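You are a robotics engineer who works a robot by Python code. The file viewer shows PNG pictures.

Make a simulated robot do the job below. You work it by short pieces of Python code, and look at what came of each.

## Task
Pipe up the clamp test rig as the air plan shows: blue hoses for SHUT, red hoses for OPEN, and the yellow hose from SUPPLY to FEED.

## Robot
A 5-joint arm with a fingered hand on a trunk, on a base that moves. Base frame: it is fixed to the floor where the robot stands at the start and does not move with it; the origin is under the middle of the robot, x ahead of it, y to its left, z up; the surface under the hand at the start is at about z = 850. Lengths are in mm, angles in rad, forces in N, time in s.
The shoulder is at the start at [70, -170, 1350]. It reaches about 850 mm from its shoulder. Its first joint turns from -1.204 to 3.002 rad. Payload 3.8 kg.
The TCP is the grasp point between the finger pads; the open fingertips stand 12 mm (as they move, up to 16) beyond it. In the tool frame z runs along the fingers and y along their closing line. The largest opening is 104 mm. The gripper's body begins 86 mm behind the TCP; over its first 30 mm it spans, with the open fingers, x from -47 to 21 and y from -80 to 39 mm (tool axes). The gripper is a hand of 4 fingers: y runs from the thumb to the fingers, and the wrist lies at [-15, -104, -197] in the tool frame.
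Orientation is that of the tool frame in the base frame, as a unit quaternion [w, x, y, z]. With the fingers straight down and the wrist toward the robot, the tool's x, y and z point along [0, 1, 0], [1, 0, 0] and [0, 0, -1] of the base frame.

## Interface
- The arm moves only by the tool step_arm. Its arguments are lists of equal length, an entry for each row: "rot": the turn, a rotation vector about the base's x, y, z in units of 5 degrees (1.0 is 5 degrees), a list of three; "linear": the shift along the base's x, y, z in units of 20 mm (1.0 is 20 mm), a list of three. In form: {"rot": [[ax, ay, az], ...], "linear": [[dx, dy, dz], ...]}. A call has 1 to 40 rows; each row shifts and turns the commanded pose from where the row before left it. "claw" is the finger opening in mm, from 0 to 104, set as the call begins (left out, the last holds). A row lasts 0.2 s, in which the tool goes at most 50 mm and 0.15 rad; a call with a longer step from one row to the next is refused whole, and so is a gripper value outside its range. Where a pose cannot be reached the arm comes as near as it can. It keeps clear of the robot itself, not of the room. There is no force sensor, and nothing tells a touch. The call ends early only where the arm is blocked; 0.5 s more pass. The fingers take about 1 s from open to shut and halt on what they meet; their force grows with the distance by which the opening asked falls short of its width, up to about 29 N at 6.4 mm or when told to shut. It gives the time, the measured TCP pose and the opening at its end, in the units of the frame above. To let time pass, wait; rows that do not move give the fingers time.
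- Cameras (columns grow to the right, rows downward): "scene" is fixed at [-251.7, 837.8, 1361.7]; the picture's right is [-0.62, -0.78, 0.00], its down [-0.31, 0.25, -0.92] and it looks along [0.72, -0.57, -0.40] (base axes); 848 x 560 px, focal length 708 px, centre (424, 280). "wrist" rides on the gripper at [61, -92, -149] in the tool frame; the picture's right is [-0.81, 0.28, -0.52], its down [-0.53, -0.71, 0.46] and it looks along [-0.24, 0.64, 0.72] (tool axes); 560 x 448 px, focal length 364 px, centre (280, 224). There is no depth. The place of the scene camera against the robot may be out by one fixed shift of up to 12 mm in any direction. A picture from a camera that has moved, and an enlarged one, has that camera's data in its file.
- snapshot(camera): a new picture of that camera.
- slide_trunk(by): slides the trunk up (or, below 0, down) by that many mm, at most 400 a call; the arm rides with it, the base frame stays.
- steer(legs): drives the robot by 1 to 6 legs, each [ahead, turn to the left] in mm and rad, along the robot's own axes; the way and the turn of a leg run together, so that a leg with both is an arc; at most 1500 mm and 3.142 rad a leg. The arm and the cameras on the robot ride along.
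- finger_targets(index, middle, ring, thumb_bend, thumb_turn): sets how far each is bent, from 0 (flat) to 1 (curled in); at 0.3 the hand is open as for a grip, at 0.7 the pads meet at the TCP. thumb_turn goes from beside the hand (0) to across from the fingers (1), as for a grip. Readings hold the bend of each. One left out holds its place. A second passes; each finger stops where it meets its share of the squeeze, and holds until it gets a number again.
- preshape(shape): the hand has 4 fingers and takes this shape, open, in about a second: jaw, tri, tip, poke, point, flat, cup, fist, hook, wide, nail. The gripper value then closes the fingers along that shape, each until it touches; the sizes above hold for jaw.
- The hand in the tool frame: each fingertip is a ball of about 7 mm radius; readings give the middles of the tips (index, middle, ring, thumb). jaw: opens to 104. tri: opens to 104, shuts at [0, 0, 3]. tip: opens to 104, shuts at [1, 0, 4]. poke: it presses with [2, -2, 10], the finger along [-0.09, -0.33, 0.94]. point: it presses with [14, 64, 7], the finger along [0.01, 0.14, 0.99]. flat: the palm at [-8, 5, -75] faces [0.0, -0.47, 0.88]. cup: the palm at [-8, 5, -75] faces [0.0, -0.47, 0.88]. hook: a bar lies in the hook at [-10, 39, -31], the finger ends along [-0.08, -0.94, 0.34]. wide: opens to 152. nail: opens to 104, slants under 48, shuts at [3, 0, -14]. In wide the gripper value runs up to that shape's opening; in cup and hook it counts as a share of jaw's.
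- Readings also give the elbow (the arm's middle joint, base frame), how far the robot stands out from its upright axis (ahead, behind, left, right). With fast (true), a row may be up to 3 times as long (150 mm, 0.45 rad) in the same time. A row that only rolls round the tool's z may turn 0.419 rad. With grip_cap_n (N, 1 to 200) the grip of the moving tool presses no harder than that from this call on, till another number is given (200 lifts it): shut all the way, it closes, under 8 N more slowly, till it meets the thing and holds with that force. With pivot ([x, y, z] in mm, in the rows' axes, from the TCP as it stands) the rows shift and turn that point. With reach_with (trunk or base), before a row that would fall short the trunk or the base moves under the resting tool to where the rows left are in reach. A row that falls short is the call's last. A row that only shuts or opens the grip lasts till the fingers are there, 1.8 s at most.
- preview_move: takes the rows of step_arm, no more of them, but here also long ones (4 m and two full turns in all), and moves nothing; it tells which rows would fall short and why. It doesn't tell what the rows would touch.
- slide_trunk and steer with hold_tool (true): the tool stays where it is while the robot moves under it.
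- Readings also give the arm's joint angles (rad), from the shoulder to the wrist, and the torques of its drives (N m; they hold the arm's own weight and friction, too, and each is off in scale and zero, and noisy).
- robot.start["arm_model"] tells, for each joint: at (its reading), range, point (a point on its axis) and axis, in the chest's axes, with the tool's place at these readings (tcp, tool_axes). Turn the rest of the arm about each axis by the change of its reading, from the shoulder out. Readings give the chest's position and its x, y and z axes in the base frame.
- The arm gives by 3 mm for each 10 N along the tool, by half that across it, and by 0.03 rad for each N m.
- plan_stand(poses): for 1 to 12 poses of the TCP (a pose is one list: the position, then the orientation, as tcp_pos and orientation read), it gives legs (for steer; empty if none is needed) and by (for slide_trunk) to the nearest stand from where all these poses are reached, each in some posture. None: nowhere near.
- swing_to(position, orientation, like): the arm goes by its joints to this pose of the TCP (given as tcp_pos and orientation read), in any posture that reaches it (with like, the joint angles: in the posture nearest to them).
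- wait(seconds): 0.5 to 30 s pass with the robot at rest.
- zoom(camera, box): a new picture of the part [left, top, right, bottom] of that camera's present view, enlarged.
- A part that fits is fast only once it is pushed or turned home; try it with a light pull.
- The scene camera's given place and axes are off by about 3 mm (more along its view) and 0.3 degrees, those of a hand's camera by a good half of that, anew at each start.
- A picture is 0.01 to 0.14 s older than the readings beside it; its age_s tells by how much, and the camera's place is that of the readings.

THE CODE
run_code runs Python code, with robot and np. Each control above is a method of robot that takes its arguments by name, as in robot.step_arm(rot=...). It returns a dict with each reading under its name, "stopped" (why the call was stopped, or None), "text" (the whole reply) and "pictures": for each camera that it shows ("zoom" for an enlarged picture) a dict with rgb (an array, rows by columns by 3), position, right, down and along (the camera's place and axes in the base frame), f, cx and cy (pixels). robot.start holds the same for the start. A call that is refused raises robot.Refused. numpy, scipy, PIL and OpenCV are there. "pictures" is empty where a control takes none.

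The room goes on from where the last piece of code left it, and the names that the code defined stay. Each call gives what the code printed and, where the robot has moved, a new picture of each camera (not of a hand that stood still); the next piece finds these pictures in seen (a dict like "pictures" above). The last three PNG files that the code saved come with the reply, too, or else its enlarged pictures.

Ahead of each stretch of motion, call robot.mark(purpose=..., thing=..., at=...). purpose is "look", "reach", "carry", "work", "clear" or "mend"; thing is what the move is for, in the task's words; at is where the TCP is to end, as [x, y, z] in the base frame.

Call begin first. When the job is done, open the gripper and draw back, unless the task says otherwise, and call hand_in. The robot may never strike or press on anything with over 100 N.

Request:
begin()

```text
The code runs in /workdir/runs/start0.
t: 0.0
tcp_pos: [410.1, -251.6, 1028.5]
orientation: [0.0, 0.708, 0.706, 0.0]
opening: 103.6
shape: jaw
bend: [0.3, 0.3, 0.3, 0.3, 0.97]
fingertips: [[5.8, 58.7, 3.2], [-11.2, 59.1, 4.3], [-28.0, 59.6, 0.2], [0.5, -59.7, 1.4]]
joint angles: [-0.925, 2.433, 0.0, 2.41, 0.0, -0.84, 2.433]
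joint torques: [9.02, 5.96, -0.53, 0.75, -0.17, -0.35, 0.09]
elbow: [293.9, -392.0, 1481.5]
trunk travel left (down, up): [-803.0, 137.0]
robot x, y, heading: [-1.5, -0.1, -0.0]
stands out: [485.0, 272.0, 309.0, 468.0]
chest position: [1.1, -0.8, 1349.9]
chest axes: [[1.0, 0.0, -0.0001], [0.0, 1.0, 0.0002], [0.0001, -0.0002, 1.0]]
at 0 s; pictures: scene, wrist
```

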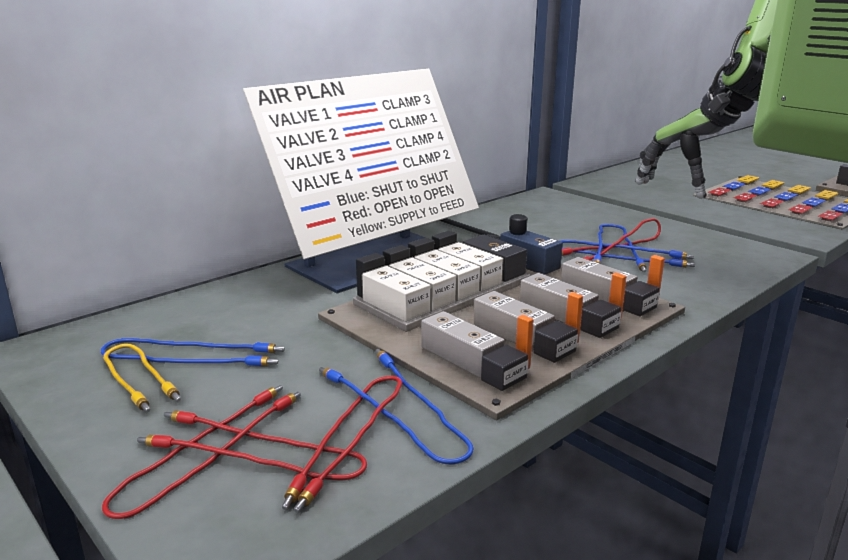

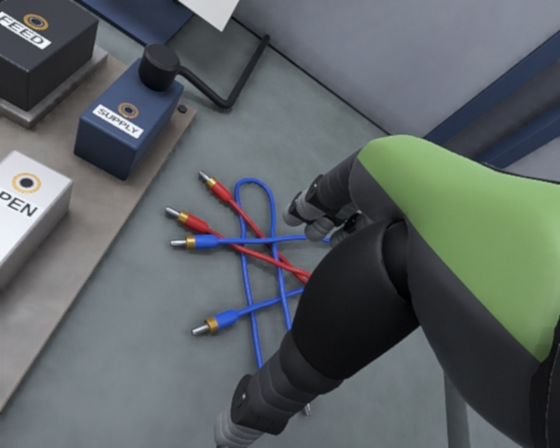

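```python
import numpy as np, json
from PIL import Image
print({k:(v if k not in('pictures','text') else None) for k,v in robot.start.items()})
for k,p in robot.start['pictures'].items():
    print(k,{a:(b if a!='rgb' else b.shape) for a,b in p.items()})
z=robot.zoom(camera='scene',box=[230,55,490,265])
z=robot.zoom(camera='scene',box=[310,200,590,400])
z=robot.zoom(camera='scene',box=[480,190,720,350])
print(z.keys(), {a:(b if a!='rgb' else b.shape) for a,b in z['pictures']['zoom'].items()})
```

```text
{'stopped': None, 'text': None, 't': 0.0, 'tcp_pos': [410.1, -251.6, 1028.5], 'orientation': [0.0, 0.708, 0.706, 0.0], 'opening': 103.6, 'shape': 'jaw', 'bend': [0.3, 0.3, 0.3, 0.3, 0.97], 'fingertips': [[5.8, 58.7, 3.2], [-11.2, 59.1, 4.3], [-28.0, 59.6, 0.2], [0.5, -59.7, 1.4]], 'joint angles': [-0.925, 2.433, 0.0, 2.41, 0.0, -0.84, 2.433], 'joint torques': [9.02, 5.96, -0.53, 0.75, -0.17, -0.35, 0.09], 'elbow': [293.9, -392.0, 1481.5], 'trunk travel left (down, up)': [-803.0, 137.0], 'robot x, y, heading': [-1.5, -0.1, -0.0], 'stands out': [485.0, 272.0, 309.0, 468.0], 'chest position': [1.1, -0.8, 1349.9], 'chest axes': [[1.0, 0.0, -0.0001], [0.0, 1.0, 0.0002], [0.0001, -0.0002, 1.0]], 'pictures': None, 'arm_model': {'at': [-0.92537, 2.43247, 0.0, 2.41082, 0.0, -0.8402, 2.43247], 'range': [[-1.15192, 2.96706], [-0.40143, 2.56563], [0.0, 0.0], [0.03491, 2.51327], [0.0, 0.0], [-2.00713, 2.00713], [-3.00197, 3.00197]], 'point': [[69.9, -100.1, 0.1], [69.9, -169.3, 0.1], [131.7, -235.6, 46.6], [293.6, -390.4, 131.5], [314.3, -359.3, 43.7], [304.7, -265.8, -124.6], [337.8, -265.9, -168.6]], 'axis': [[0.0, -1.0, 0.0002], [-0.6016, 0.0002, 0.7988], [0.0, 0.0, 0.0], [0.5202, 0.759, 0.3916], [0.0, 0.0, 0.0], [0.5202, 0.759, 0.3916], [0.6017, -0.0003, -0.7987]], 'slides': [False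, False, False, False, False, False, False], 'tcp': [409.1, -250.9, -321.9], 'tool_axes': [[0.0001, 1.0, -0.0003], [1.0, -0.0001, -0.0002], [-0.0002, -0.0003, -1.0]]}}
scene {'position': array([-251.7,  837.8, 1361.7]), 'right': array([-0.6209, -0.7839,  0.    ]), 'down': array([-0.3101,  0.2456, -0.9184]), 'along': array([ 0.7199, -0.5703, -0.3956]), 'f': 708.5, 'cx': 424.0, 'cy': 280.0, 'age_s': 0.121, 'rgb': (560, 848, 3)}
wrist {'position': array([ 317.5, -190.9, 1176.8]), 'right': array([ 0.2741, -0.8107,  0.5173]), 'down': array([-0.713 , -0.5323, -0.4563]), 'along': array([ 0.6453, -0.2439, -0.724 ]), 'f': 364.3, 'cx': 280.0, 'cy': 224.0, 'age_s': 0.121, 'rgb': (448, 560, 3)}
dict_keys(['stopped', 'text', '3.50 times; it has an f, cx and cy of its own', 'pictures']) {'position': array([-251.7,  837.8, 1361.7]), 'right': array([-0.6209, -0.7839,  0.    ]), 'down': array([-0.3101,  0.2456, -0.9184]), 'along': array([ 0.7199, -0.5703, -0.3956]), 'f': 2479.6, 'cx': -192.0, 'cy': 315.0, 'age_s': 0.121, 'rgb': (560, 848, 3)}
at 0 s; pictures: 002_zoom.png, 003_zoom.png, 004_zoom.png
```

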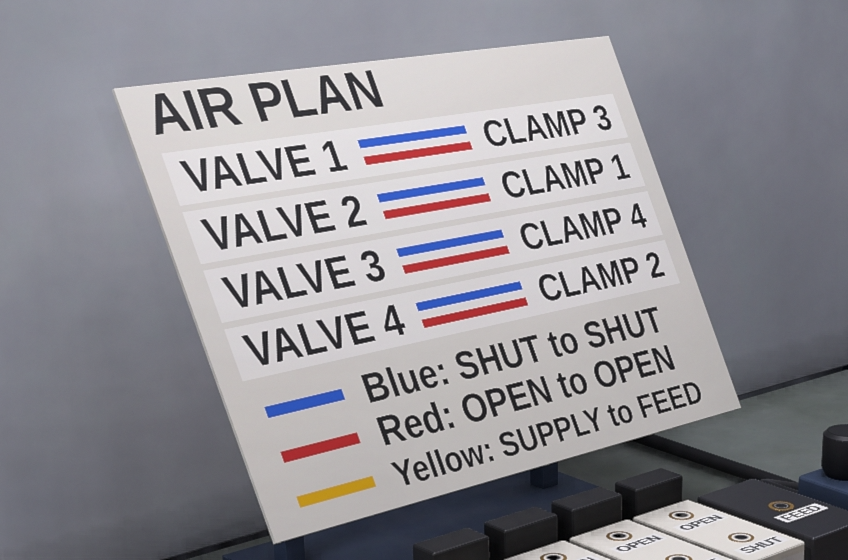

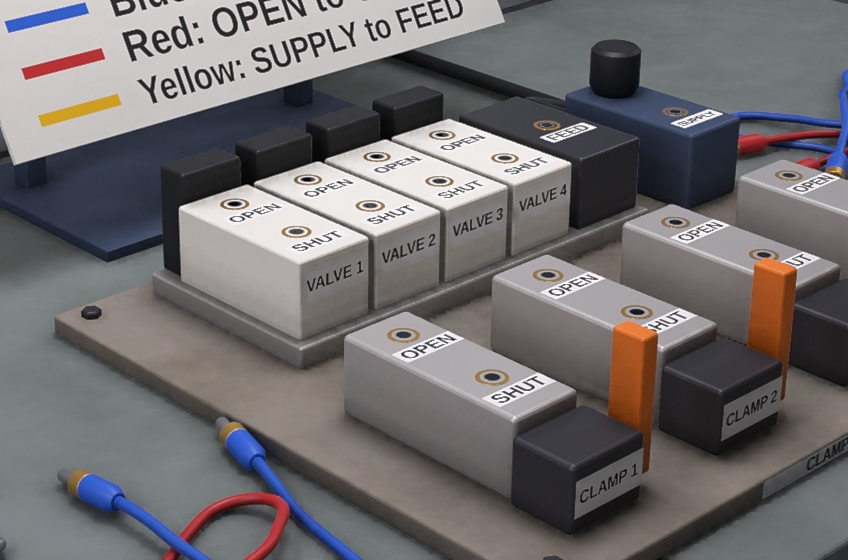

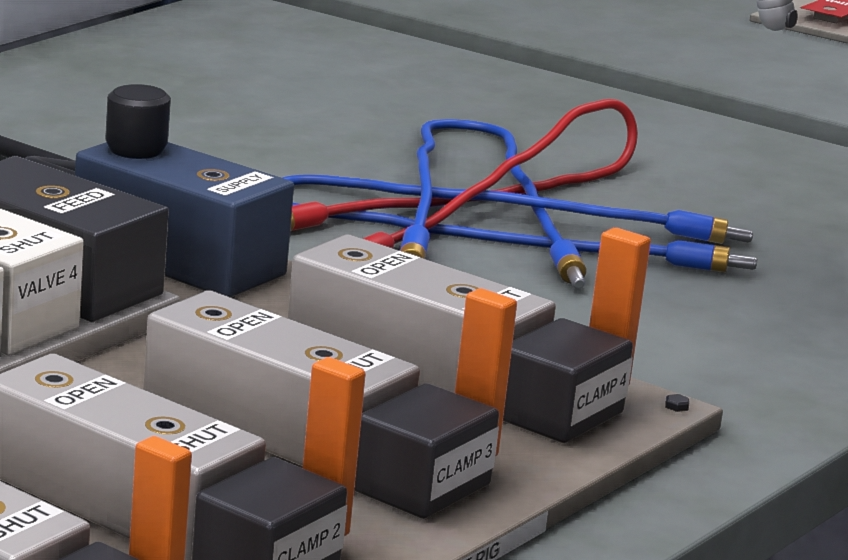

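```python
z1=robot.zoom(camera='scene',box=[80,310,320,440])
z2=robot.zoom(camera='scene',box=[90,350,490,540])
z3=robot.zoom(camera='wrist',box=[120,140,360,360])
```

```text
at 0 s; pictures: 005_zoom.png, 006_zoom.png, 007_zoom.png
```

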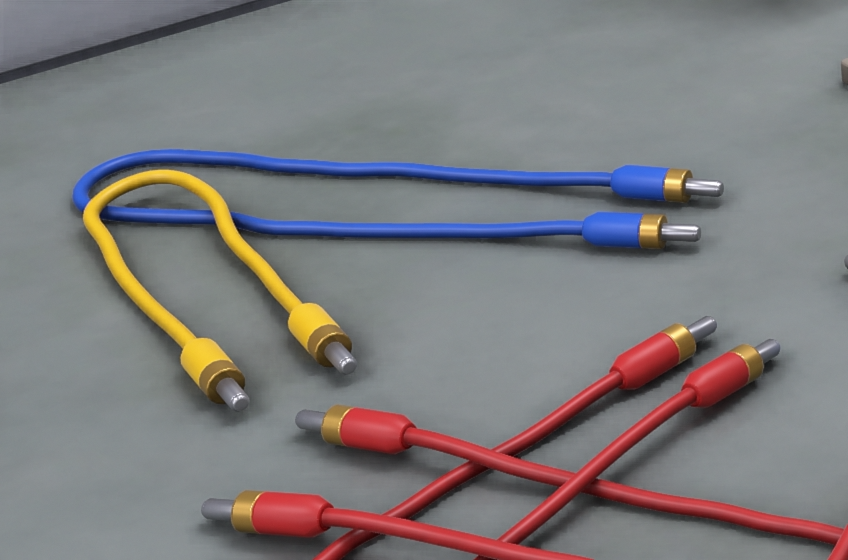

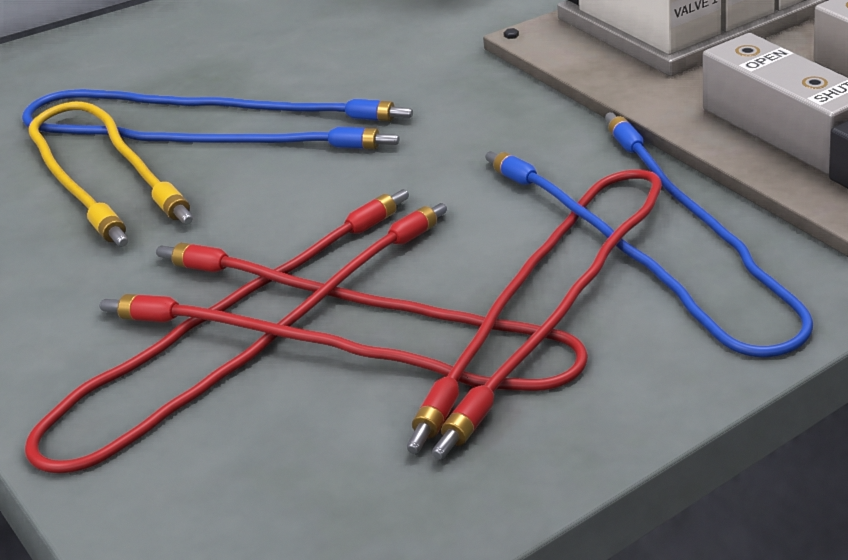

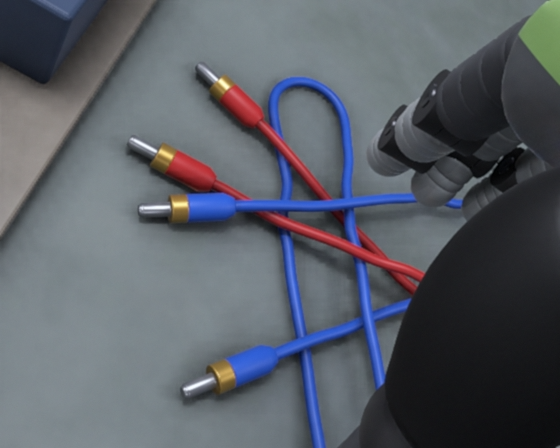

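```python
import cv2
from scipy.spatial.transform import Rotation as Rot
np.set_printoptions(precision=1,suppress=True,linewidth=160)
def ray(p,u,v):
    d=np.array(p['along'])+np.array(p['right'])*(u-p['cx'])/p['f']+np.array(p['down'])*(v-p['cy'])/p['f']
    return np.array(p['position'],float),d/np.linalg.norm(d)
def onz(p,u,v,z):
    o,d=ray(p,u,v); return o+d*(z-o[2])/d[2]
def proj(p,X):
    X=np.array(X,float)-p['position']; a=X@p['along']
    return np.stack([p['cx']+p['f']*(X@p['right'])/a,p['cy']+p['f']*(X@p['down'])/a],-1)
def tri(*obs):
    A=np.zeros((3,3));b=np.zeros(3);R=[]
    for p,u,v in obs:
        o,d=ray(p,u,v);M=np.eye(3)-np.outer(d,d);A+=M;b+=M@o;R.append((o,M))
    X=np.linalg.solve(A,b)
    return X,[round(float(np.linalg.norm(M@(X-o))),2) for o,M in R]
def Z(cam,box): return robot.zoom(camera=cam,box=list(map(float,box)))['pictures']['zoom']
S0=robot.start['pictures']['scene'];W0=robot.start['pictures']['wrist']
a=Z('scene',[480,215,580,281]); b=Z('wrist',[0,0,200,200]); c=Z('scene',[560,235,700,327])
for p in (a,b,c): print(p['f'],p['cx'],p['cy'],p['rgb'].shape)
```

```text
6007.8 -474.9 551.4 (560, 848, 3)
816.0 627.2 501.8 (448, 560, 3)
4291.3 -823.8 273.9 (560, 848, 3)
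at 0 s; pictures: 008_zoom.png, 009_zoom.png, 010_zoom.png
```

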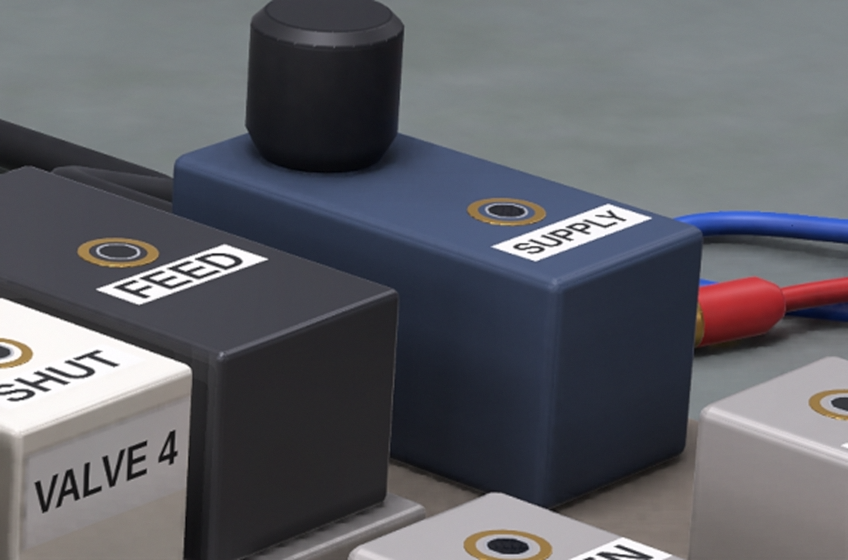

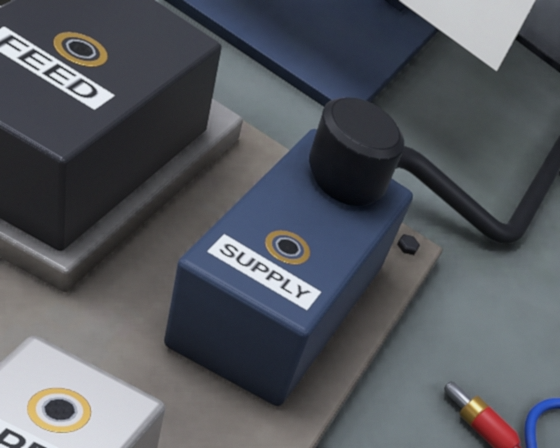

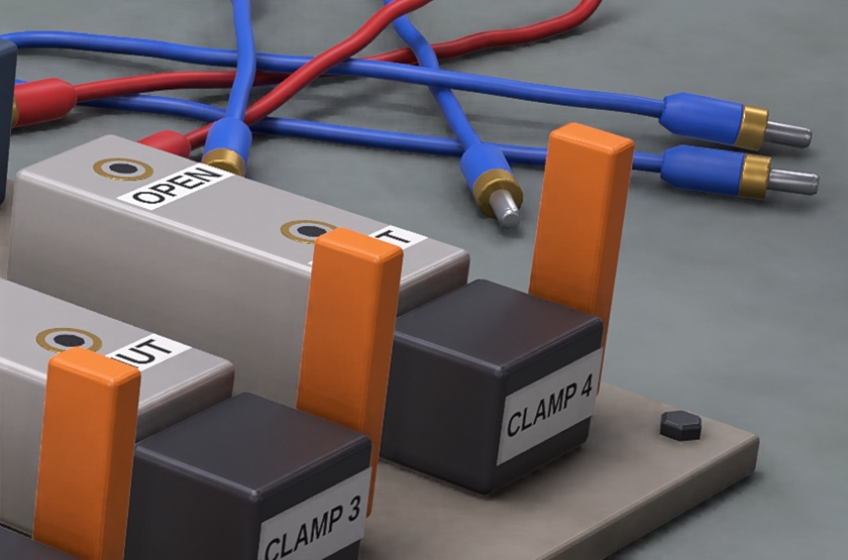

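```python
print('SUPPLY',tri((a,507,211),(b,288,246)))
print('FEED',tri((a,118,251),(b,81,49)))
print('C4O',tri((c,123,169),(b,59,409)))
print('blue tip',tri((c,510,217),(z3['pictures']['zoom'],184,391)))
print('supply corner', tri((a,553,283),(b,181,262)), tri((a,702,229),(b,306,333)))
for nm,(u,v) in dict(y1=(143,407),y2=(181,399),b1=(284,348),b2=(278,362),r1=(281,389),r2=(300,395),r3=(165,415),r4=(139,440),r5=(285,510),r6=(298,511),b3=(320,369),b4=(377,350)).items():
    print(nm,onz(S0,u,v,858))
for nm,(u,v) in dict(c1=(320,317),c2=(498,412),c3=(686,310)).items(): print(nm,onz(S0,u,v,860))
for nm,(u,v) in dict(t1=(820,262),t2=(545,186),t3=(0,340),t4=(120,557),t5=(330,557)).items(): print(nm,onz(S0,u,v,850))
```

```text
SUPPLY (array([ 581. , -100. ,  906.3]), [5.24, 5.24])
FEED (array([597.9,   2.4, 915.9]), [4.68, 4.68])
C4O (array([468.4, -84.9, 899.7]), [6.8, 6.8])
blue tip (array([ 449.2, -256.7,  848. ]), [8.96, 8.96])
supply corner (array([544.7, -76.7, 905.1]), [6.26, 6.26]) (array([ 548.3, -127.9,  904.9]), [5.94, 5.94])
y1 [567.  644.2 858. ]
y2 [555.1 599.5 858. ]
b1 [594.7 429.8 858. ]
b2 [563.2 456.1 858. ]
r1 [496.5 486.6 858. ]
r2 [468.  474.1 858. ]
r3 [532.  628.6 858. ]
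r4 [499.8 671.1 858. ]
r5 [286.3 593.3 858. ]
r6 [276.8 583.6 858. ]
b3 [509.4 419.5 858. ]
b4 [504.8 326.1 858. ]
c1 [647.3 337.4 860. ]
c2 [277.1 300.9 860. ]
c3 [ 299.3 -143.4  860. ]
t1 [ 271.6 -556.9  850. ]
t2 [ 972.6 -539.4  850. ]
t3 [899.8 750.9 850. ]
t4 [334.9 744.3 850. ]
t5 [210.1 586.7 850. ]
at 0 s; pictures: none, as the robot has not moved
```

```python
import time
def pv(lin,rot):
    r=robot.preview_move(rot=[list(np.array(rot,float)/5)],linear=[list(np.array(lin,float)/20)])
    print(lin,rot,'->',r['text'])
    return r
r=pv([0,0,-100],[0,0,0]); print(r.keys())
r=pv([100,0,0],[0,0,0])
r=pv([0,200,0],[0,0,0])
r=pv([0,0,0],[30,0,0])
r=pv([0,0,0],[-30,0,0])
r=pv([0,0,0],[0,30,0])
r=pv([0,0,0],[0,-30,0])
r=pv([0,0,0],[0,0,45])
r=pv([0,0,0],[0,0,-45])
```

```text
[0, 0, -100] [0, 0, 0] -> would fall short: row 1 (row 1: the arm can't take that pose from this posture; short by 97.0 mm and 0.0 rad; the last pose is in reach with the trunk moved by -100.0 mm; with reach_with the robot looks for a place from which the rows are in reach)
fingertips at the last pose, as now bent (base frame): [[467.0, -245.0, 925.0], [468.0, -262.0, 924.0], [468.0, -279.0, 928.0], [350.0, -251.0, 926.0]]
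dict_keys(['stopped', 'text', 'would fall short', 'fingertips at the last pose, as now bent (base frame)', 'pictures'])
[100, 0, 0] [0, 0, 0] -> would fall short: row 1 (row 1: joint 2 at its end (1 is at the shoulder); short by 60.0 mm and 0.0 rad; no clear posture reaches the last pose from here; it does with the base 100.0 mm ahead and 0.0 to the left; it does with the tool turned by [-0.262, 0.0, 0.0] rad about the base axes; with reach_with the robot looks for a place from which the rows are in reach)
fingertips at the last pose, as now bent (base frame): [[567.0, -245.0, 1025.0], [568.0, -262.0, 1024.0], [568.0, -279.0, 1028.0], [450.0, -251.0, 1026.0]]
[0, 200, 0] [0, 0, 0] -> would fall short: row 1 (row 1: the arm can't take that pose from this posture; short by 191.0 mm and 0.0 rad; no clear posture reaches the last pose from here; with reach_with the robot looks for a place from which the rows are in reach)
fingertips at the last pose, as now bent (base frame): [[467.0, -45.0, 1025.0], [468.0, -62.0, 1024.0], [468.0, -79.0, 1028.0], [350.0, -51.0, 1026.0]]
[0, 0, 0] [30, 0, 0] -> would fall short: row 1 (row 1: the arm can't take that pose from this posture; short by 1.0 mm and 0.489 rad; no clear posture reaches the last pose from here; it does with the base -100.0 mm ahead and 0.0 to the left and the trunk moved by -150.0; it does with the tool turned by [-0.524, 0.0, 0.0] rad about the base axes; with reach_with the robot looks for a place from which the rows are in reach)
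fingertips at the last pose, as now bent (base frame): [[467.0, -244.0, 1029.0], [468.0, -259.0, 1019.0], [468.0, -275.0, 1014.0], [350.0, -250.0, 1027.0]]
[0, 0, 0] [-30, 0, 0] -> would fall short: row 1 (row 1: the arm can't take that pose from this posture; short by 1.0 mm and 0.489 rad; no clear posture reaches the last pose from here; it does with the tool turned by [0.524, 0.0, 0.0] rad about the base axes; with reach_with the robot looks for a place from which the rows are in reach)
fingertips at the last pose, as now bent (base frame): [[467.0, -247.0, 1023.0], [468.0, -263.0, 1030.0], [468.0, -275.0, 1042.0], [350.0, -252.0, 1027.0]]
[0, 0, 0] [0, 30, 0] -> would fall short: row 1 (row 1: the arm can't take that pose from this posture; short by 1.0 mm and 0.506 rad; no clear posture reaches the last pose from here; it does with the tool turned by [0.0, -0.524, 0.0] rad about the base axes; with reach_with the robot looks for a place from which the rows are in reach)
fingertips at the last pose, as now bent (base frame): [[458.0, -245.0, 997.0], [458.0, -262.0, 995.0], [460.0, -279.0, 999.0], [357.0, -251.0, 1056.0]]
[0, 0, 0] [0, -30, 0] -> would fall short: row 1 (row 1: the arm can't take that pose from this posture; short by 1.0 mm and 0.506 rad; the last pose is in reach with the trunk moved by -800.0 mm; with reach_with the robot looks for a place from which the rows are in reach)
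fingertips at the last pose, as now bent (base frame): [[461.0, -245.0, 1055.0], [462.0, -262.0, 1054.0], [460.0, -279.0, 1058.0], [359.0, -251.0, 997.0]]
[0, 0, 0] [0, 0, 45] -> would fall short: row 1 (row 1: the arm can't take that pose from this posture; short by 1.0 mm and 0.768 rad; no clear posture reaches the last pose from here; it does with the tool turned by [-0.262, 0.0, 0.0] rad about the base axes; with reach_with the robot looks for a place from which the rows are in reach)
fingertips at the last pose, as now bent (base frame): [[446.0, -206.0, 1025.0], [459.0, -217.0, 1024.0], [471.0, -229.0, 1028.0], [367.0, -293.0, 1026.0]]
[0, 0, 0] [0, 0, -45] -> would fall short: row 1 (row 1: the arm can't take that pose from this posture; short by 2.0 mm and 0.768 rad; no clear posture reaches the last pose from here; with reach_with the robot looks for a place from which the rows are in reach)
fingertips at the last pose, as now bent (base frame): [[454.0, -288.0, 1025.0], [443.0, -301.0, 1024.0], [431.0, -313.0, 1028.0], [367.0, -209.0, 1026.0]]
at 0 s; pictures: scene, wrist
```

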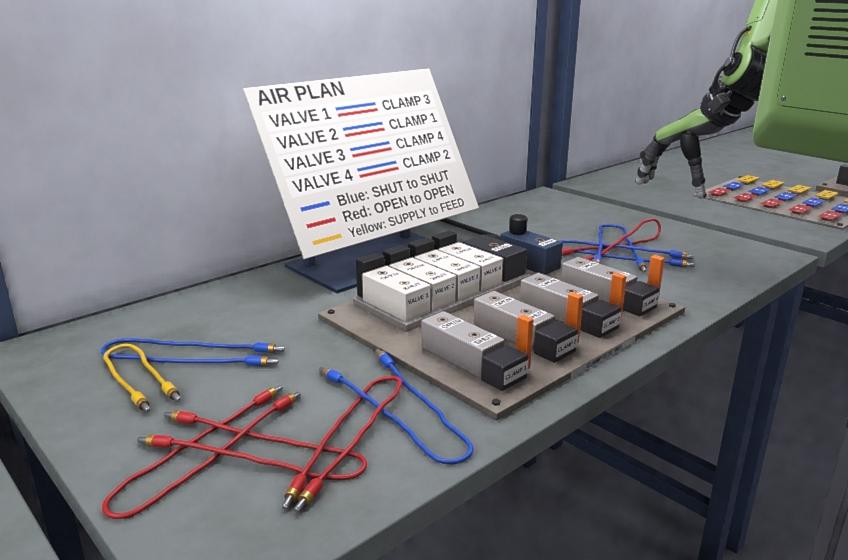

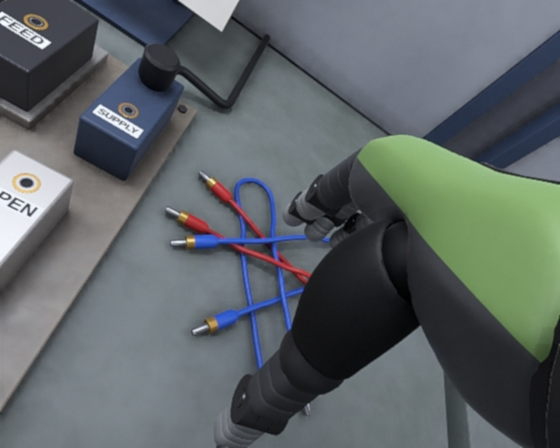

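```python
lib = r'''
import numpy as np, cv2, time, pickle
from scipy.spatial.transform import Rotation as Rot
from scipy.optimize import least_squares
from PIL import Image
AM=robot.start['arm_model']
JI=[0,1,3,5,6]
Q0=np.array(AM['at'])[JI]; QR=np.array(AM['range'])[JI]
JP=np.array(AM['point'])[JI]; JA=np.array(AM['axis'])[JI]; JA/=np.linalg.norm(JA,axis=1)[:,None]
T0=np.array(AM['tcp']); R0=Rot.from_matrix(np.array(AM['tool_axes']).T).as_matrix()
def rodr(a,t):
    K=np.array([[0,-a[2],a[1]],[a[2],0,-a[0]],[-a[1],a[0],0]])
    return np.eye(3)+np.sin(t)*K+(1-np.cos(t))*K@K
def Rz(t): return rodr([0,0,1],t)
def fkc(q):
    R=np.eye(3);p=np.zeros(3);pts=[];ax=[]
    for i in range(5):
        pts.append(R@JP[i]+p);ax.append(R@JA[i])
        Ri=rodr(JA[i],q[i]-Q0[i])
        p=p+R@(JP[i]-Ri@JP[i]);R=R@Ri
    return R@T0+p,R@R0,np.array(pts),np.array(ax)
def fk(q,st):
    """st=(x,y,heading,chest z) of the chest"""
    t,R,pts,ax=fkc(q);C=Rz(st[2]);o=np.array([st[0],st[1],st[3]])
    return C@t+o,C@R,pts@C.T+o,ax@C.T
def quat2R(q): return Rot.from_quat([q[1],q[2],q[3],q[0]]).as_matrix()
def R2quat(R):
    x=Rot.from_matrix(R).as_quat(); return [float(x[3]),float(x[0]),float(x[1]),float(x[2])]
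def unit(v): v=np.array(v,float); return v/np.linalg.norm(v)
'''
open('lib1.py','w').write(lib); exec(lib)
def ringfit(p,u,v,rad):
    im=p['rgb'].astype(float)
    x0,x1,y0,y1=int(max(0,u-rad)),int(u+rad),int(max(0,v-rad)),int(v+rad)
    s=im[y0:y1,x0:x1]
    m=(s[...,0]-s[...,2]>28)&(s[...,1]-s[...,2]>14)&(s[...,0]-s[...,1]<0.38*s[...,0])
    n,l,stt,cen=cv2.connectedComponentsWithStats(m.astype(np.uint8))
    if n<2: return None
    keep=[i for i in range(1,n) if stt[i,4]>0.15*stt[1:,4].max()]
    pts=np.argwhere(np.isin(l,keep))[:,::-1].astype(np.float32)
    h=cv2.convexHull(pts)
    e=cv2.fitEllipse(h)
    return (e[0][0]+x0+0.5,e[0][1]+y0+0.5,e[1][0],e[1][1])
pa=Z('scene',[370,230,511,323]); pb=Z('scene',[425,270,566,363]); pc=Z('scene',[480,222,621,315])
```

```text
at 0 s; pictures: 021_zoom.png, 022_zoom.png, 023_zoom.png
```

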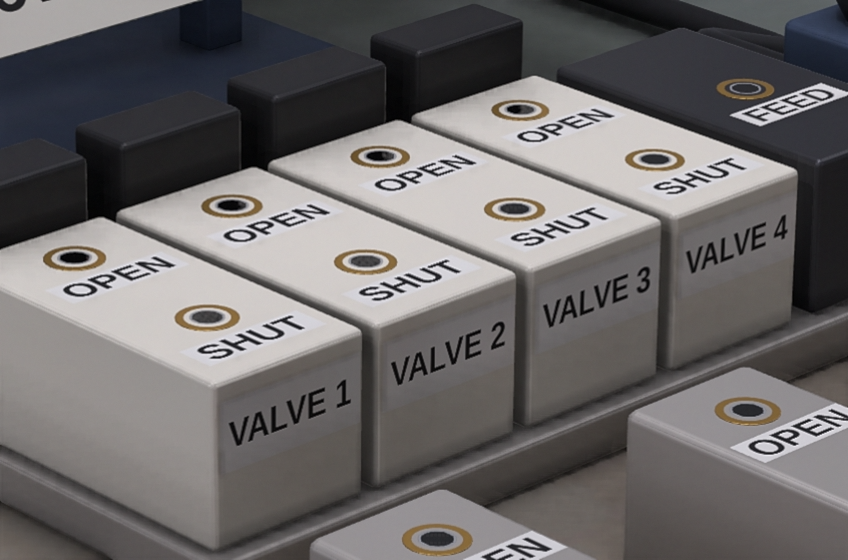

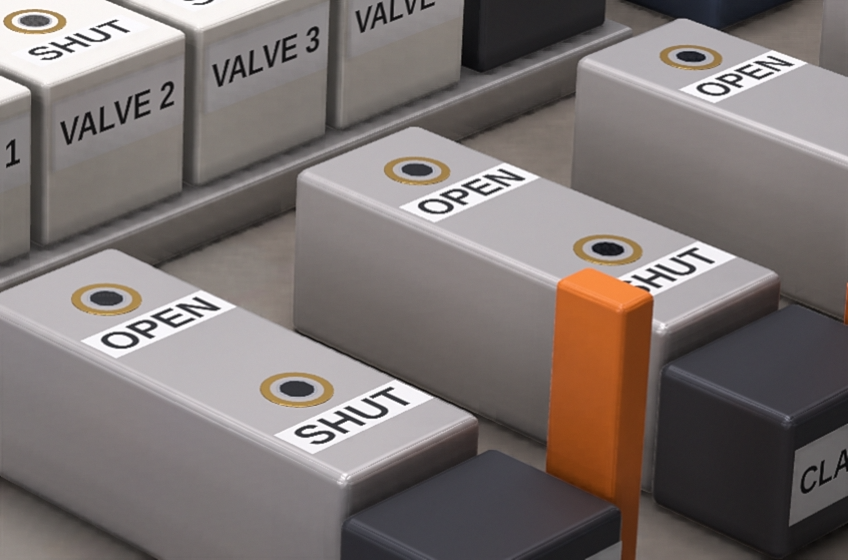

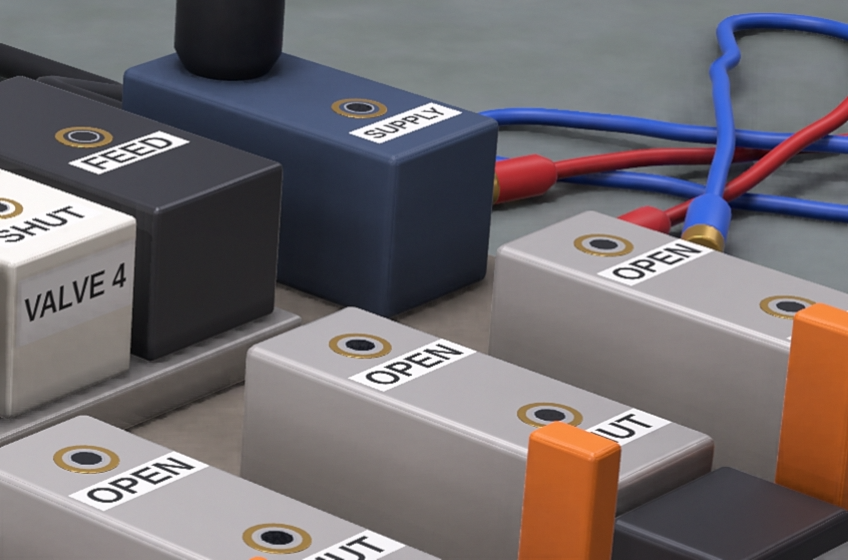

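```python
SO={}
for nm,p,u,v in [('V1O',pa,75,258),('V2O',pa,232,206),('V3O',pa,380,157),('V4O',pa,520,110),('V1S',pa,207,318),('V2S',pa,366,262),('V3S',pa,515,209),('V4S',pa,655,160),('FEED',pa,745,89),
  ('C1O',pb,106,299),('C1S',pb,297,389),('C2O',pb,417,171),('C2S',pb,607,250),('C3O',pc,360,346),('C3S',pc,549,416),('C4O',pc,603,245),('C4S',pc,790,307),('SUP',pc,359,108)]:
    e=ringfit(p,u,v,45 if nm not in('C2S','C3S','C4S','C4O') else 40)
    if nm in('C2S','C3S','C4S'): e=(u+0.3,v+0.3,0,0)
    SO[nm]=(p,e[0],e[1])
    z={'V':915,'F':915,'C':900,'S':906}[nm[0]]
    X=onz(p,e[0],e[1],z)
    print(nm,np.array(e),X,'ring dia',round(max(e[2:])*((X-p['position'])@p['along'])/p['f'],1))
for nm,u,v in [('SUP',288,246),('FEED',81,49),('C4O',59,409)]:
    e=ringfit(b,u,v,40); z={'V':915,'F':915,'C':900,'S':906}[nm[0]]
    print(nm,np.array(e),onz(b,e[0],e[1],z))
```

```text
V1O [ 74.8 258.7  25.2  63. ] [626. 229. 915.] ring dia 17.1
V2O [232.2 206.5  23.9  60.9] [629.6 172.7 915. ] ring dia 17.0
V3O [380.3 157.2  22.4  59. ] [633.2 116.4 915. ] ring dia 17.0
V4O [520.6 110.6  21.3  57.5] [636.8  60.1 915. ] ring dia 17.0
V1S [207.3 318.   27.2  65.4] [571.5 225.  915. ] ring dia 17.2
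V2S [365.7 262.2  25.6  62.9] [575.1 168.7 915. ] ring dia 17.0
V3S [514.8 209.7  24.1  61.3] [578.7 112.4 915. ] ring dia 17.1
V4S [655.  160.3  22.6  59.8] [582.4  56.1 915. ] ring dia 17.2
FEED [745.4  89.3  20.8  57.1] [608.6  -4.5 915. ] ring dia 17.1
C1O [106.5 299.4  33.   70.9] [456.8 241.7 900. ] ring dia 17.2
C1S [296.9 389.9  35.5  74.5] [393.3 237.1 900. ] ring dia 17.3
C2O [417.1 171.   28.9  66.8] [464.1 131.3 900. ] ring dia 17.3
C2S [607.3 250.3   0.    0. ] [400.6 126.8 900. ] ring dia 0.0
C3O [360.2 346.   25.3  63.1] [471.5  20.9 900. ] ring dia 17.3
C3S [549.3 416.3   0.    0. ] [408.   16.5 900. ] ring dia 0.0
C4O [603.5 245.4  22.5  60.1] [478.7 -89.1 900. ] ring dia 17.4
C4S [790.3 307.3   0.    0. ] [415.6 -93.9 900. ] ring dia 0.0
SUP [359.2 108.4  18.5  54.5] [ 591.5 -106.5  906. ] ring dia 17.0
SUP [287.5 247.4  30.   46.3] [ 573.5 -102.7  906. ]
FEED [80.4 49.4 30.2 57.2] [591.9  -0.6 915. ]
C4O [ 59.1 410.3  44.9  64.5] [460.7 -89.  900. ]
at 0 s; pictures: none, as the robot has not moved
```

```python
h1=Z('scene',[600,0,848,240]); h2=Z('scene',[620,120,740,205])
st0=(1.1,-0.8,0.0,1349.9)
Rt=quat2R(robot.start['orientation']);Pt=np.array(robot.start['tcp_pos'])
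tips=np.array(robot.start['fingertips'])@Rt.T+Pt
print(tips,proj(h2,tips))
print(fk(Q0,st0)[2], proj(S0,fk(Q0,st0)[2]))
h3=Z('scene',[480,250,848,560])
```

```text
[[ 468.8 -246.  1025.3]
 [ 469.2 -263.  1024.2]
 [ 469.6 -279.8 1028.3]
 [ 350.4 -250.9 1027.1]] [[215.7 390.1]
 [251.5 383.5]
 [288.5 358.7]
 [623.8 476.7]]
[[  71.  -100.9 1350. ]
 [  71.  -170.1 1350. ]
 [ 294.7 -391.2 1481.4]
 [ 305.8 -266.6 1225.3]
 [ 338.9 -266.7 1181.3]] [[ 915.3  -13.5]
 [ 938.7  -14. ]
 [ 846.4 -113.3]
 [ 763.2   71.8]
 [ 737.9   98.4]]
at 0 s; pictures: 024_zoom.png, 025_zoom.png, 026_zoom.png
```

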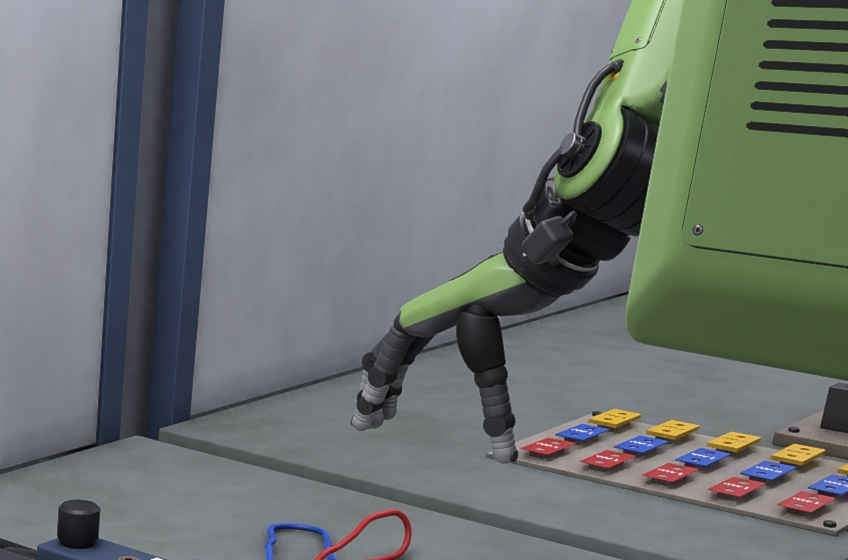

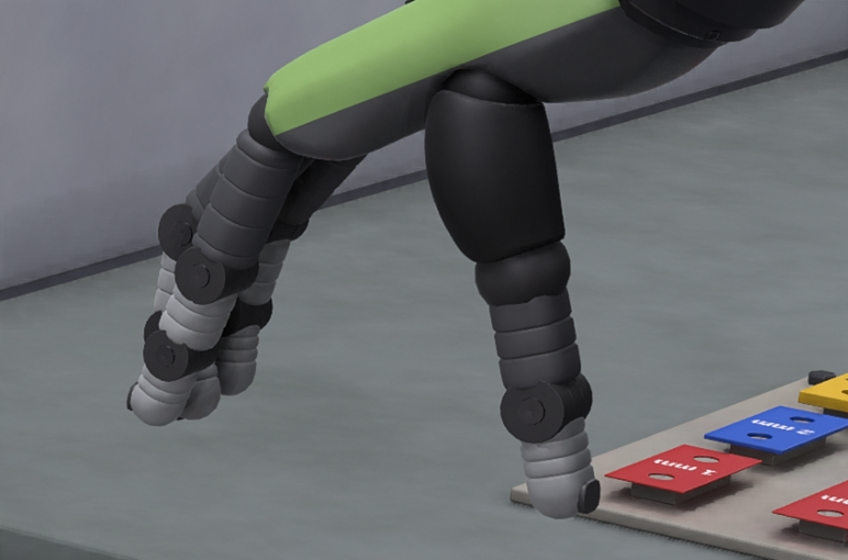

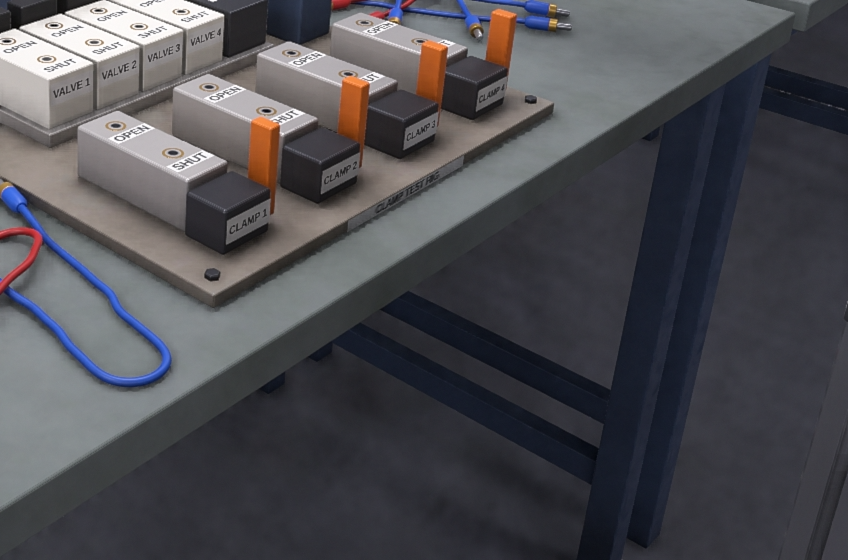

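```python
lib = r'''
# closed-form-ish IK: for a full pose and a base stand, find chest heights + joints
WT=R0.T@(JP[3]-T0)      # a point on the wrist pitch axis in tool frame
A7=R0.T@JA[4]
def _wc():
    # wrist centre: closest point of roll axis to pitch axis
    A=np.array([JA[3],-JA[4]]).T; t=np.linalg.lstsq(A,JP[4]-JP[3],rcond=None)[0]
    return R0.T@(JP[4]+t[1]*JA[4]-T0), np.linalg.norm(JP[3]+t[0]*JA[3]-JP[4]-t[1]*JA[4])
WC,_gap=_wc()
def ik6(P,R,base,q0,z0,zr=(1000,1487),it=40):
    q=np.array(q0,float);z=z0
    for k in range(it):
        t,Rr,pts,ax=fk(q,(base[0],base[1],base[2],z))
        e=np.r_[(P-t)/200,Rot.from_matrix(R@Rr.T).as_rotvec()]
        if np.abs(e).max()<2e-5: break
        J=np.zeros((6,6))
        for i in range(5): J[:3,i]=np.cross(ax[i],t-pts[i])/200;J[3:,i]=ax[i]
        J[2,5]=1
        d=np.linalg.solve(J.T@J+1e-5*np.eye(6),J.T@e)
        m=np.abs(d).max()
        if m>0.4:d*=0.4/m
        q+=d[:5];z+=d[5]*200
    return q,z,np.abs(e).max()
'''
open('lib2.py','w').write(lib); exec(lib)
print(WT,A7,WC,_gap)
np.set_printoptions(precision=3)
for q in ([0,0,0,0,0],[0,0,1.57,0,0],[1.57,0,0,0,0],[0,1.57,0,0,0],[0,0,0,1,0]):
    t,R,pts,ax=fkc(np.array(q,float)); print(q,t,'\n',R.T,'\n',pts,'\n',ax)
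np.set_printoptions(precision=1)
```

```text
[ -15.  -104.4 -197.3] [-0.   0.6  0.8] [ -15.1 -104.5 -197.3] 0.025642693271246138
[0, 0, 0, 0, 0] [  34.751 -154.36  -843.359] 
 [[ 0.     1.    -0.   ]
 [ 0.799 -0.    -0.602]
 [-0.602 -0.    -0.799]] 
 [[  69.9   -100.1      0.1  ]
 [  69.911 -169.3      0.106]
 [  99.596 -169.365 -339.47 ]
 [  70.051 -169.466 -622.953]
 [  70.029 -169.387 -678.013]] 
 [[ 0. -1.  0.]
 [-1.  0. -0.]
 [-0. -1.  0.]
 [-0. -1.  0.]
 [ 0. -0. -1.]]
[0, 0, 1.57, 0, 0] [ 603.432 -154.319 -404.72 ] 
 [[ 0.     1.    -0.   ]
 [ 0.602  0.     0.798]
 [ 0.798 -0.    -0.602]] 
 [[  69.9   -100.1      0.1  ]
 [  69.911 -169.3      0.106]
 [  99.596 -169.365 -339.47 ]
 [ 383.056 -169.441 -369.241]
 [ 438.116 -169.356 -369.307]] 
 [[ 0.    -1.     0.   ]
 [-1.     0.    -0.   ]
 [-0.    -1.     0.   ]
 [-0.    -1.     0.   ]
 [ 1.    -0.    -0.001]]
[1.57, 0, 0, 0, 0] [ 913.341 -154.198  -35.71 ] 
 [[-0.     1.    -0.   ]
 [ 0.602  0.     0.798]
 [ 0.798 -0.    -0.602]] 
 [[  69.9   -100.1      0.1  ]
 [  69.908 -169.3      0.125]
 [ 409.508 -169.292   29.54 ]
 [ 692.967 -169.341   -0.232]
 [ 748.027 -169.251   -0.297]] 
 [[ 0.    -1.     0.   ]
 [-0.001 -0.    -1.   ]
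 [ 0.    -1.     0.   ]
 [ 0.    -1.     0.   ]
 [ 1.     0.    -0.001]]
[0, 1.57, 0, 0, 0] [   34.654 -1012.748   -15.507] 
 [[ 0.     0.001 -1.   ]
 [ 0.799 -0.602 -0.   ]
 [-0.602 -0.799 -0.001]] 
 [[  69.9   -100.1      0.1  ]
 [  69.911 -169.3      0.106]
 [  99.557 -508.879   -0.098]
 [  69.979 -792.359   -0.225]
 [  69.951 -847.419   -0.348]] 
 [[ 0.    -1.     0.   ]
 [-1.     0.    -0.   ]
 [-0.    -0.001  1.   ]
 [-0.    -0.001  1.   ]
 [-0.    -1.    -0.001]]
[0, 0, 0, 1, 0] [ 236.441 -154.359 -771.745] 
 [[ 0.     1.    -0.   ]
 [ 0.938  0.     0.347]
 [ 0.347 -0.    -0.938]] 
 [[  69.9   -100.1      0.1  ]
 [  69.911 -169.3      0.106]
 [  99.596 -169.365 -339.47 ]
 [  70.051 -169.466 -622.953]
 [ 116.371 -169.385 -652.72 ]] 
 [[ 0.    -1.     0.   ]
 [-1.     0.    -0.   ]
 [-0.    -1.     0.   ]
 [-0.    -1.     0.   ]
 [ 0.842 -0.    -0.54 ]]
at 0 s; pictures: none, as the robot has not moved
```

```python
lib = r'''
SH=np.array([69.9,-169.3,0.1])
_t,_R,_p,_a=fkc(np.zeros(5))
UA=np.array([_p[2][0]-SH[0],-(_p[2][2]-SH[2])]); FA=np.array([_p[3][0]-_p[2][0],-(_p[3][2]-_p[2][2])])
RZERO=_R
LU,LF=np.linalg.norm(UA),np.linalg.norm(FA)
aU,aF=np.arctan2(UA[0],UA[1]),np.arctan2(FA[0],FA[1])
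def wrist_ik(w,sg):
    """w (...,3) wrist minus shoulder in chest axes -> q1,q2,q4,u,v (nan if none)"""
    L=np.linalg.norm(w,axis=-1)
    with np.errstate(invalid='ignore'):
        g=np.arccos((L**2-LU**2-LF**2)/(2*LU*LF)); q4=g+aU-aF
        a=UA[0]+LF*np.sin(aF+q4); b=UA[1]+LF*np.cos(aF+q4)
        r=np.hypot(w[...,0],w[...,2]); ph=np.arctan2(w[...,2],w[...,0])
        q1=ph+sg*np.arccos(a/r)
    u=np.stack([np.cos(q1),0*q1,np.sin(q1)],-1)
    v=(w-a[...,None]*u)/b[...,None]
    v0=np.stack([np.sin(q1),0*q1,-np.cos(q1)],-1)
    q2=np.arctan2(-v[...,1],(v*v0).sum(-1))
    return q1,q2,q4,u,v
def wrap(a): return (a+np.pi)%(2*np.pi)-np.pi
def solve_all(P,R,base,zr=(1060,1487),marg=0.03):
    """all (q,z) that give the pose exactly from this base"""
    C=Rz(base[2]); Pc=C.T@(np.array(P,float)-[base[0],base[1],0]); Rc=C.T@R
    W=Pc+Rc@WC; a7=Rc@A7
    zs=np.arange(zr[0],zr[1]+4,4.0); w=np.tile(W-SH,(len(zs),1)); w[:,2]-=zs
    out=[]
    for sg in (1,-1):
        q1,q2,q4,u,v=wrist_ik(w,sg); f=np.cross(u,v)@a7
        for i in np.where(f[:-1]*f[1:]<=0)[0]:
            z=zs[i]+4*f[i]/(f[i]-f[i+1]+1e-12)
            q=joints_from(W-SH-[0,0,z],Rc,sg)
            if q is not None and np.all(q>QR[:,0]+marg) and np.all(q<QR[:,1]-marg) and z<=zr[1]: out.append((q,z))
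    return out
def joints_from(w,Rc,sg):
    q1,q2,q4,u,v=wrist_ik(np.array(w,float),sg)
    if not np.isfinite(q1): return None
    a7=Rc@A7; pit=np.arctan2(a7@u,a7@v); q6=wrap(pit-q4)
    n=np.cross(u,v)   # +y at zero pose
    x=Rc[:,0]; m=np.cross(a7,n)
    q7=np.arctan2(x@m,x@n)
    return np.array([wrap(q1-1)+1,q2,q4,q6,q7],float)
def pickR(yaw,th,s,roll=0):
    d=np.array([np.cos(yaw),np.sin(yaw),0]);up=np.array([0,0,1.])
    z=d*np.sin(th)-up*np.cos(th); x=s*(d*np.cos(th)+up*np.sin(th))
    R=np.array([x,np.cross(z,x),z]).T
    return rodr(d,roll)@R
def insR(az,th,s):
    """az: heading of the fingers (tool z) seen from above"""
    h=np.array([np.cos(az),np.sin(az),0]);dn=np.array([0,0,-1.])
    z=dn*np.sin(th)+h*np.cos(th); x=s*(dn*np.cos(th)-h*np.sin(th))
    return np.array([x,np.cross(z,x),z]).T
'''
open('lib3.py','w').write(lib); exec(lib)
np.set_printoptions(precision=3)
rng=np.random.default_rng(0)
for k in range(4):
    q=rng.uniform(QR[:,0]*0.8,QR[:,1]*0.8);t,R,_,_=fk(q,(0,0,0,1300))
    print(q,solve_all(t,R,(0,0,0)))
np.set_printoptions(precision=1)
```

```text
[ 1.177  0.319  0.109 -1.553  1.505] []
[2.086 1.119 1.474 0.14  2.09 ] [(array([2.086, 1.119, 1.474, 0.14 , 2.09 ]), np.float64(1300.0457320341177))]
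[ 1.767 -0.315  1.728 -1.498  1.103] [(array([ 1.767, -0.315,  1.727, -1.497,  1.103]), np.float64(1299.7687972170577))]
[-0.343  1.728  1.101 -0.643 -0.371] [(array([ 1.451,  1.09 ,  0.841, -0.802, -2.211]), np.float64(1093.1618223519633)), (array([ 0.257,  1.421,  1.103, -0.643, -1.043]), np.float64(1285.1912916451388)), (array([-0.341,  1.727,  1.101, -0.643, -0.373]), np.float64(1299.930642129349))]
at 0 s; pictures: none, as the robot has not moved
```

```python
from PIL import ImageDraw
def okcfg(q,z,base=(0,0,0)):
    t,R,pts,ax=fk(q,(base[0],base[1],base[2],z))
    return pts[2][2]>980 and pts[3][2]>960
xs=np.arange(0,901,30);ys=np.arange(-900,451,30)
def mapimg(Rf,zt):
    im=np.full((len(xs),len(ys),3),255,np.uint8)
    for i,x in enumerate(xs):
        for j,y in enumerate(ys):
            s=[(q,z) for q,z in solve_all([x,y,zt],Rf,(0,0,0)) if okcfg(q,z)]
            if s:
                z=max(s,key=lambda a:a[1])[1]; f=(z-1060)/430
                im[len(xs)-1-i,len(ys)-1-j]=[255*f,60,255*(1-f)]
    im=cv2.resize(im,None,fx=5,fy=5,interpolation=cv2.INTER_NEAREST)
    for x in (300,600): im[int((900-x)/6)+2,:]=150
    for y in (300,0,-300,-600): im[:,int((450-y)/6)+2]=150 if y else 0
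    im[-1]=0;im[:,-1]=0
    return im
def sheet(items,name,nc=4):
    ims=[]
    for lab,im in items:
        I=Image.fromarray(im);ImageDraw.Draw(I).text((2,2),lab,fill=(0,0,0));ims.append(np.array(I))
    Image.fromarray(np.vstack([np.hstack(ims[i:i+nc]) for i in range(0,len(ims),nc)])).save(name)
t0=time.time()
D=np.radians
sheet([(f'pick A yaw{y}',mapimg(pickR(D(y),D(45),1),858)) for y in range(-180,180,30)]+[(f'pick B yaw{y}',mapimg(pickR(D(y),D(45),-1),858)) for y in range(-180,180,30)],'m1.png')
sheet([(f'ins A az{y}',mapimg(insR(D(y),D(45),1),935)) for y in range(-180,180,30)]+[(f'ins B az{y}',mapimg(insR(D(y),D(45),-1),935)) for y in range(-180,180,30)],'m2.png')
print(time.time()-t0)
```

```text
37.38768196105957
at 0 s; pictures: m1.png, m2.png
```

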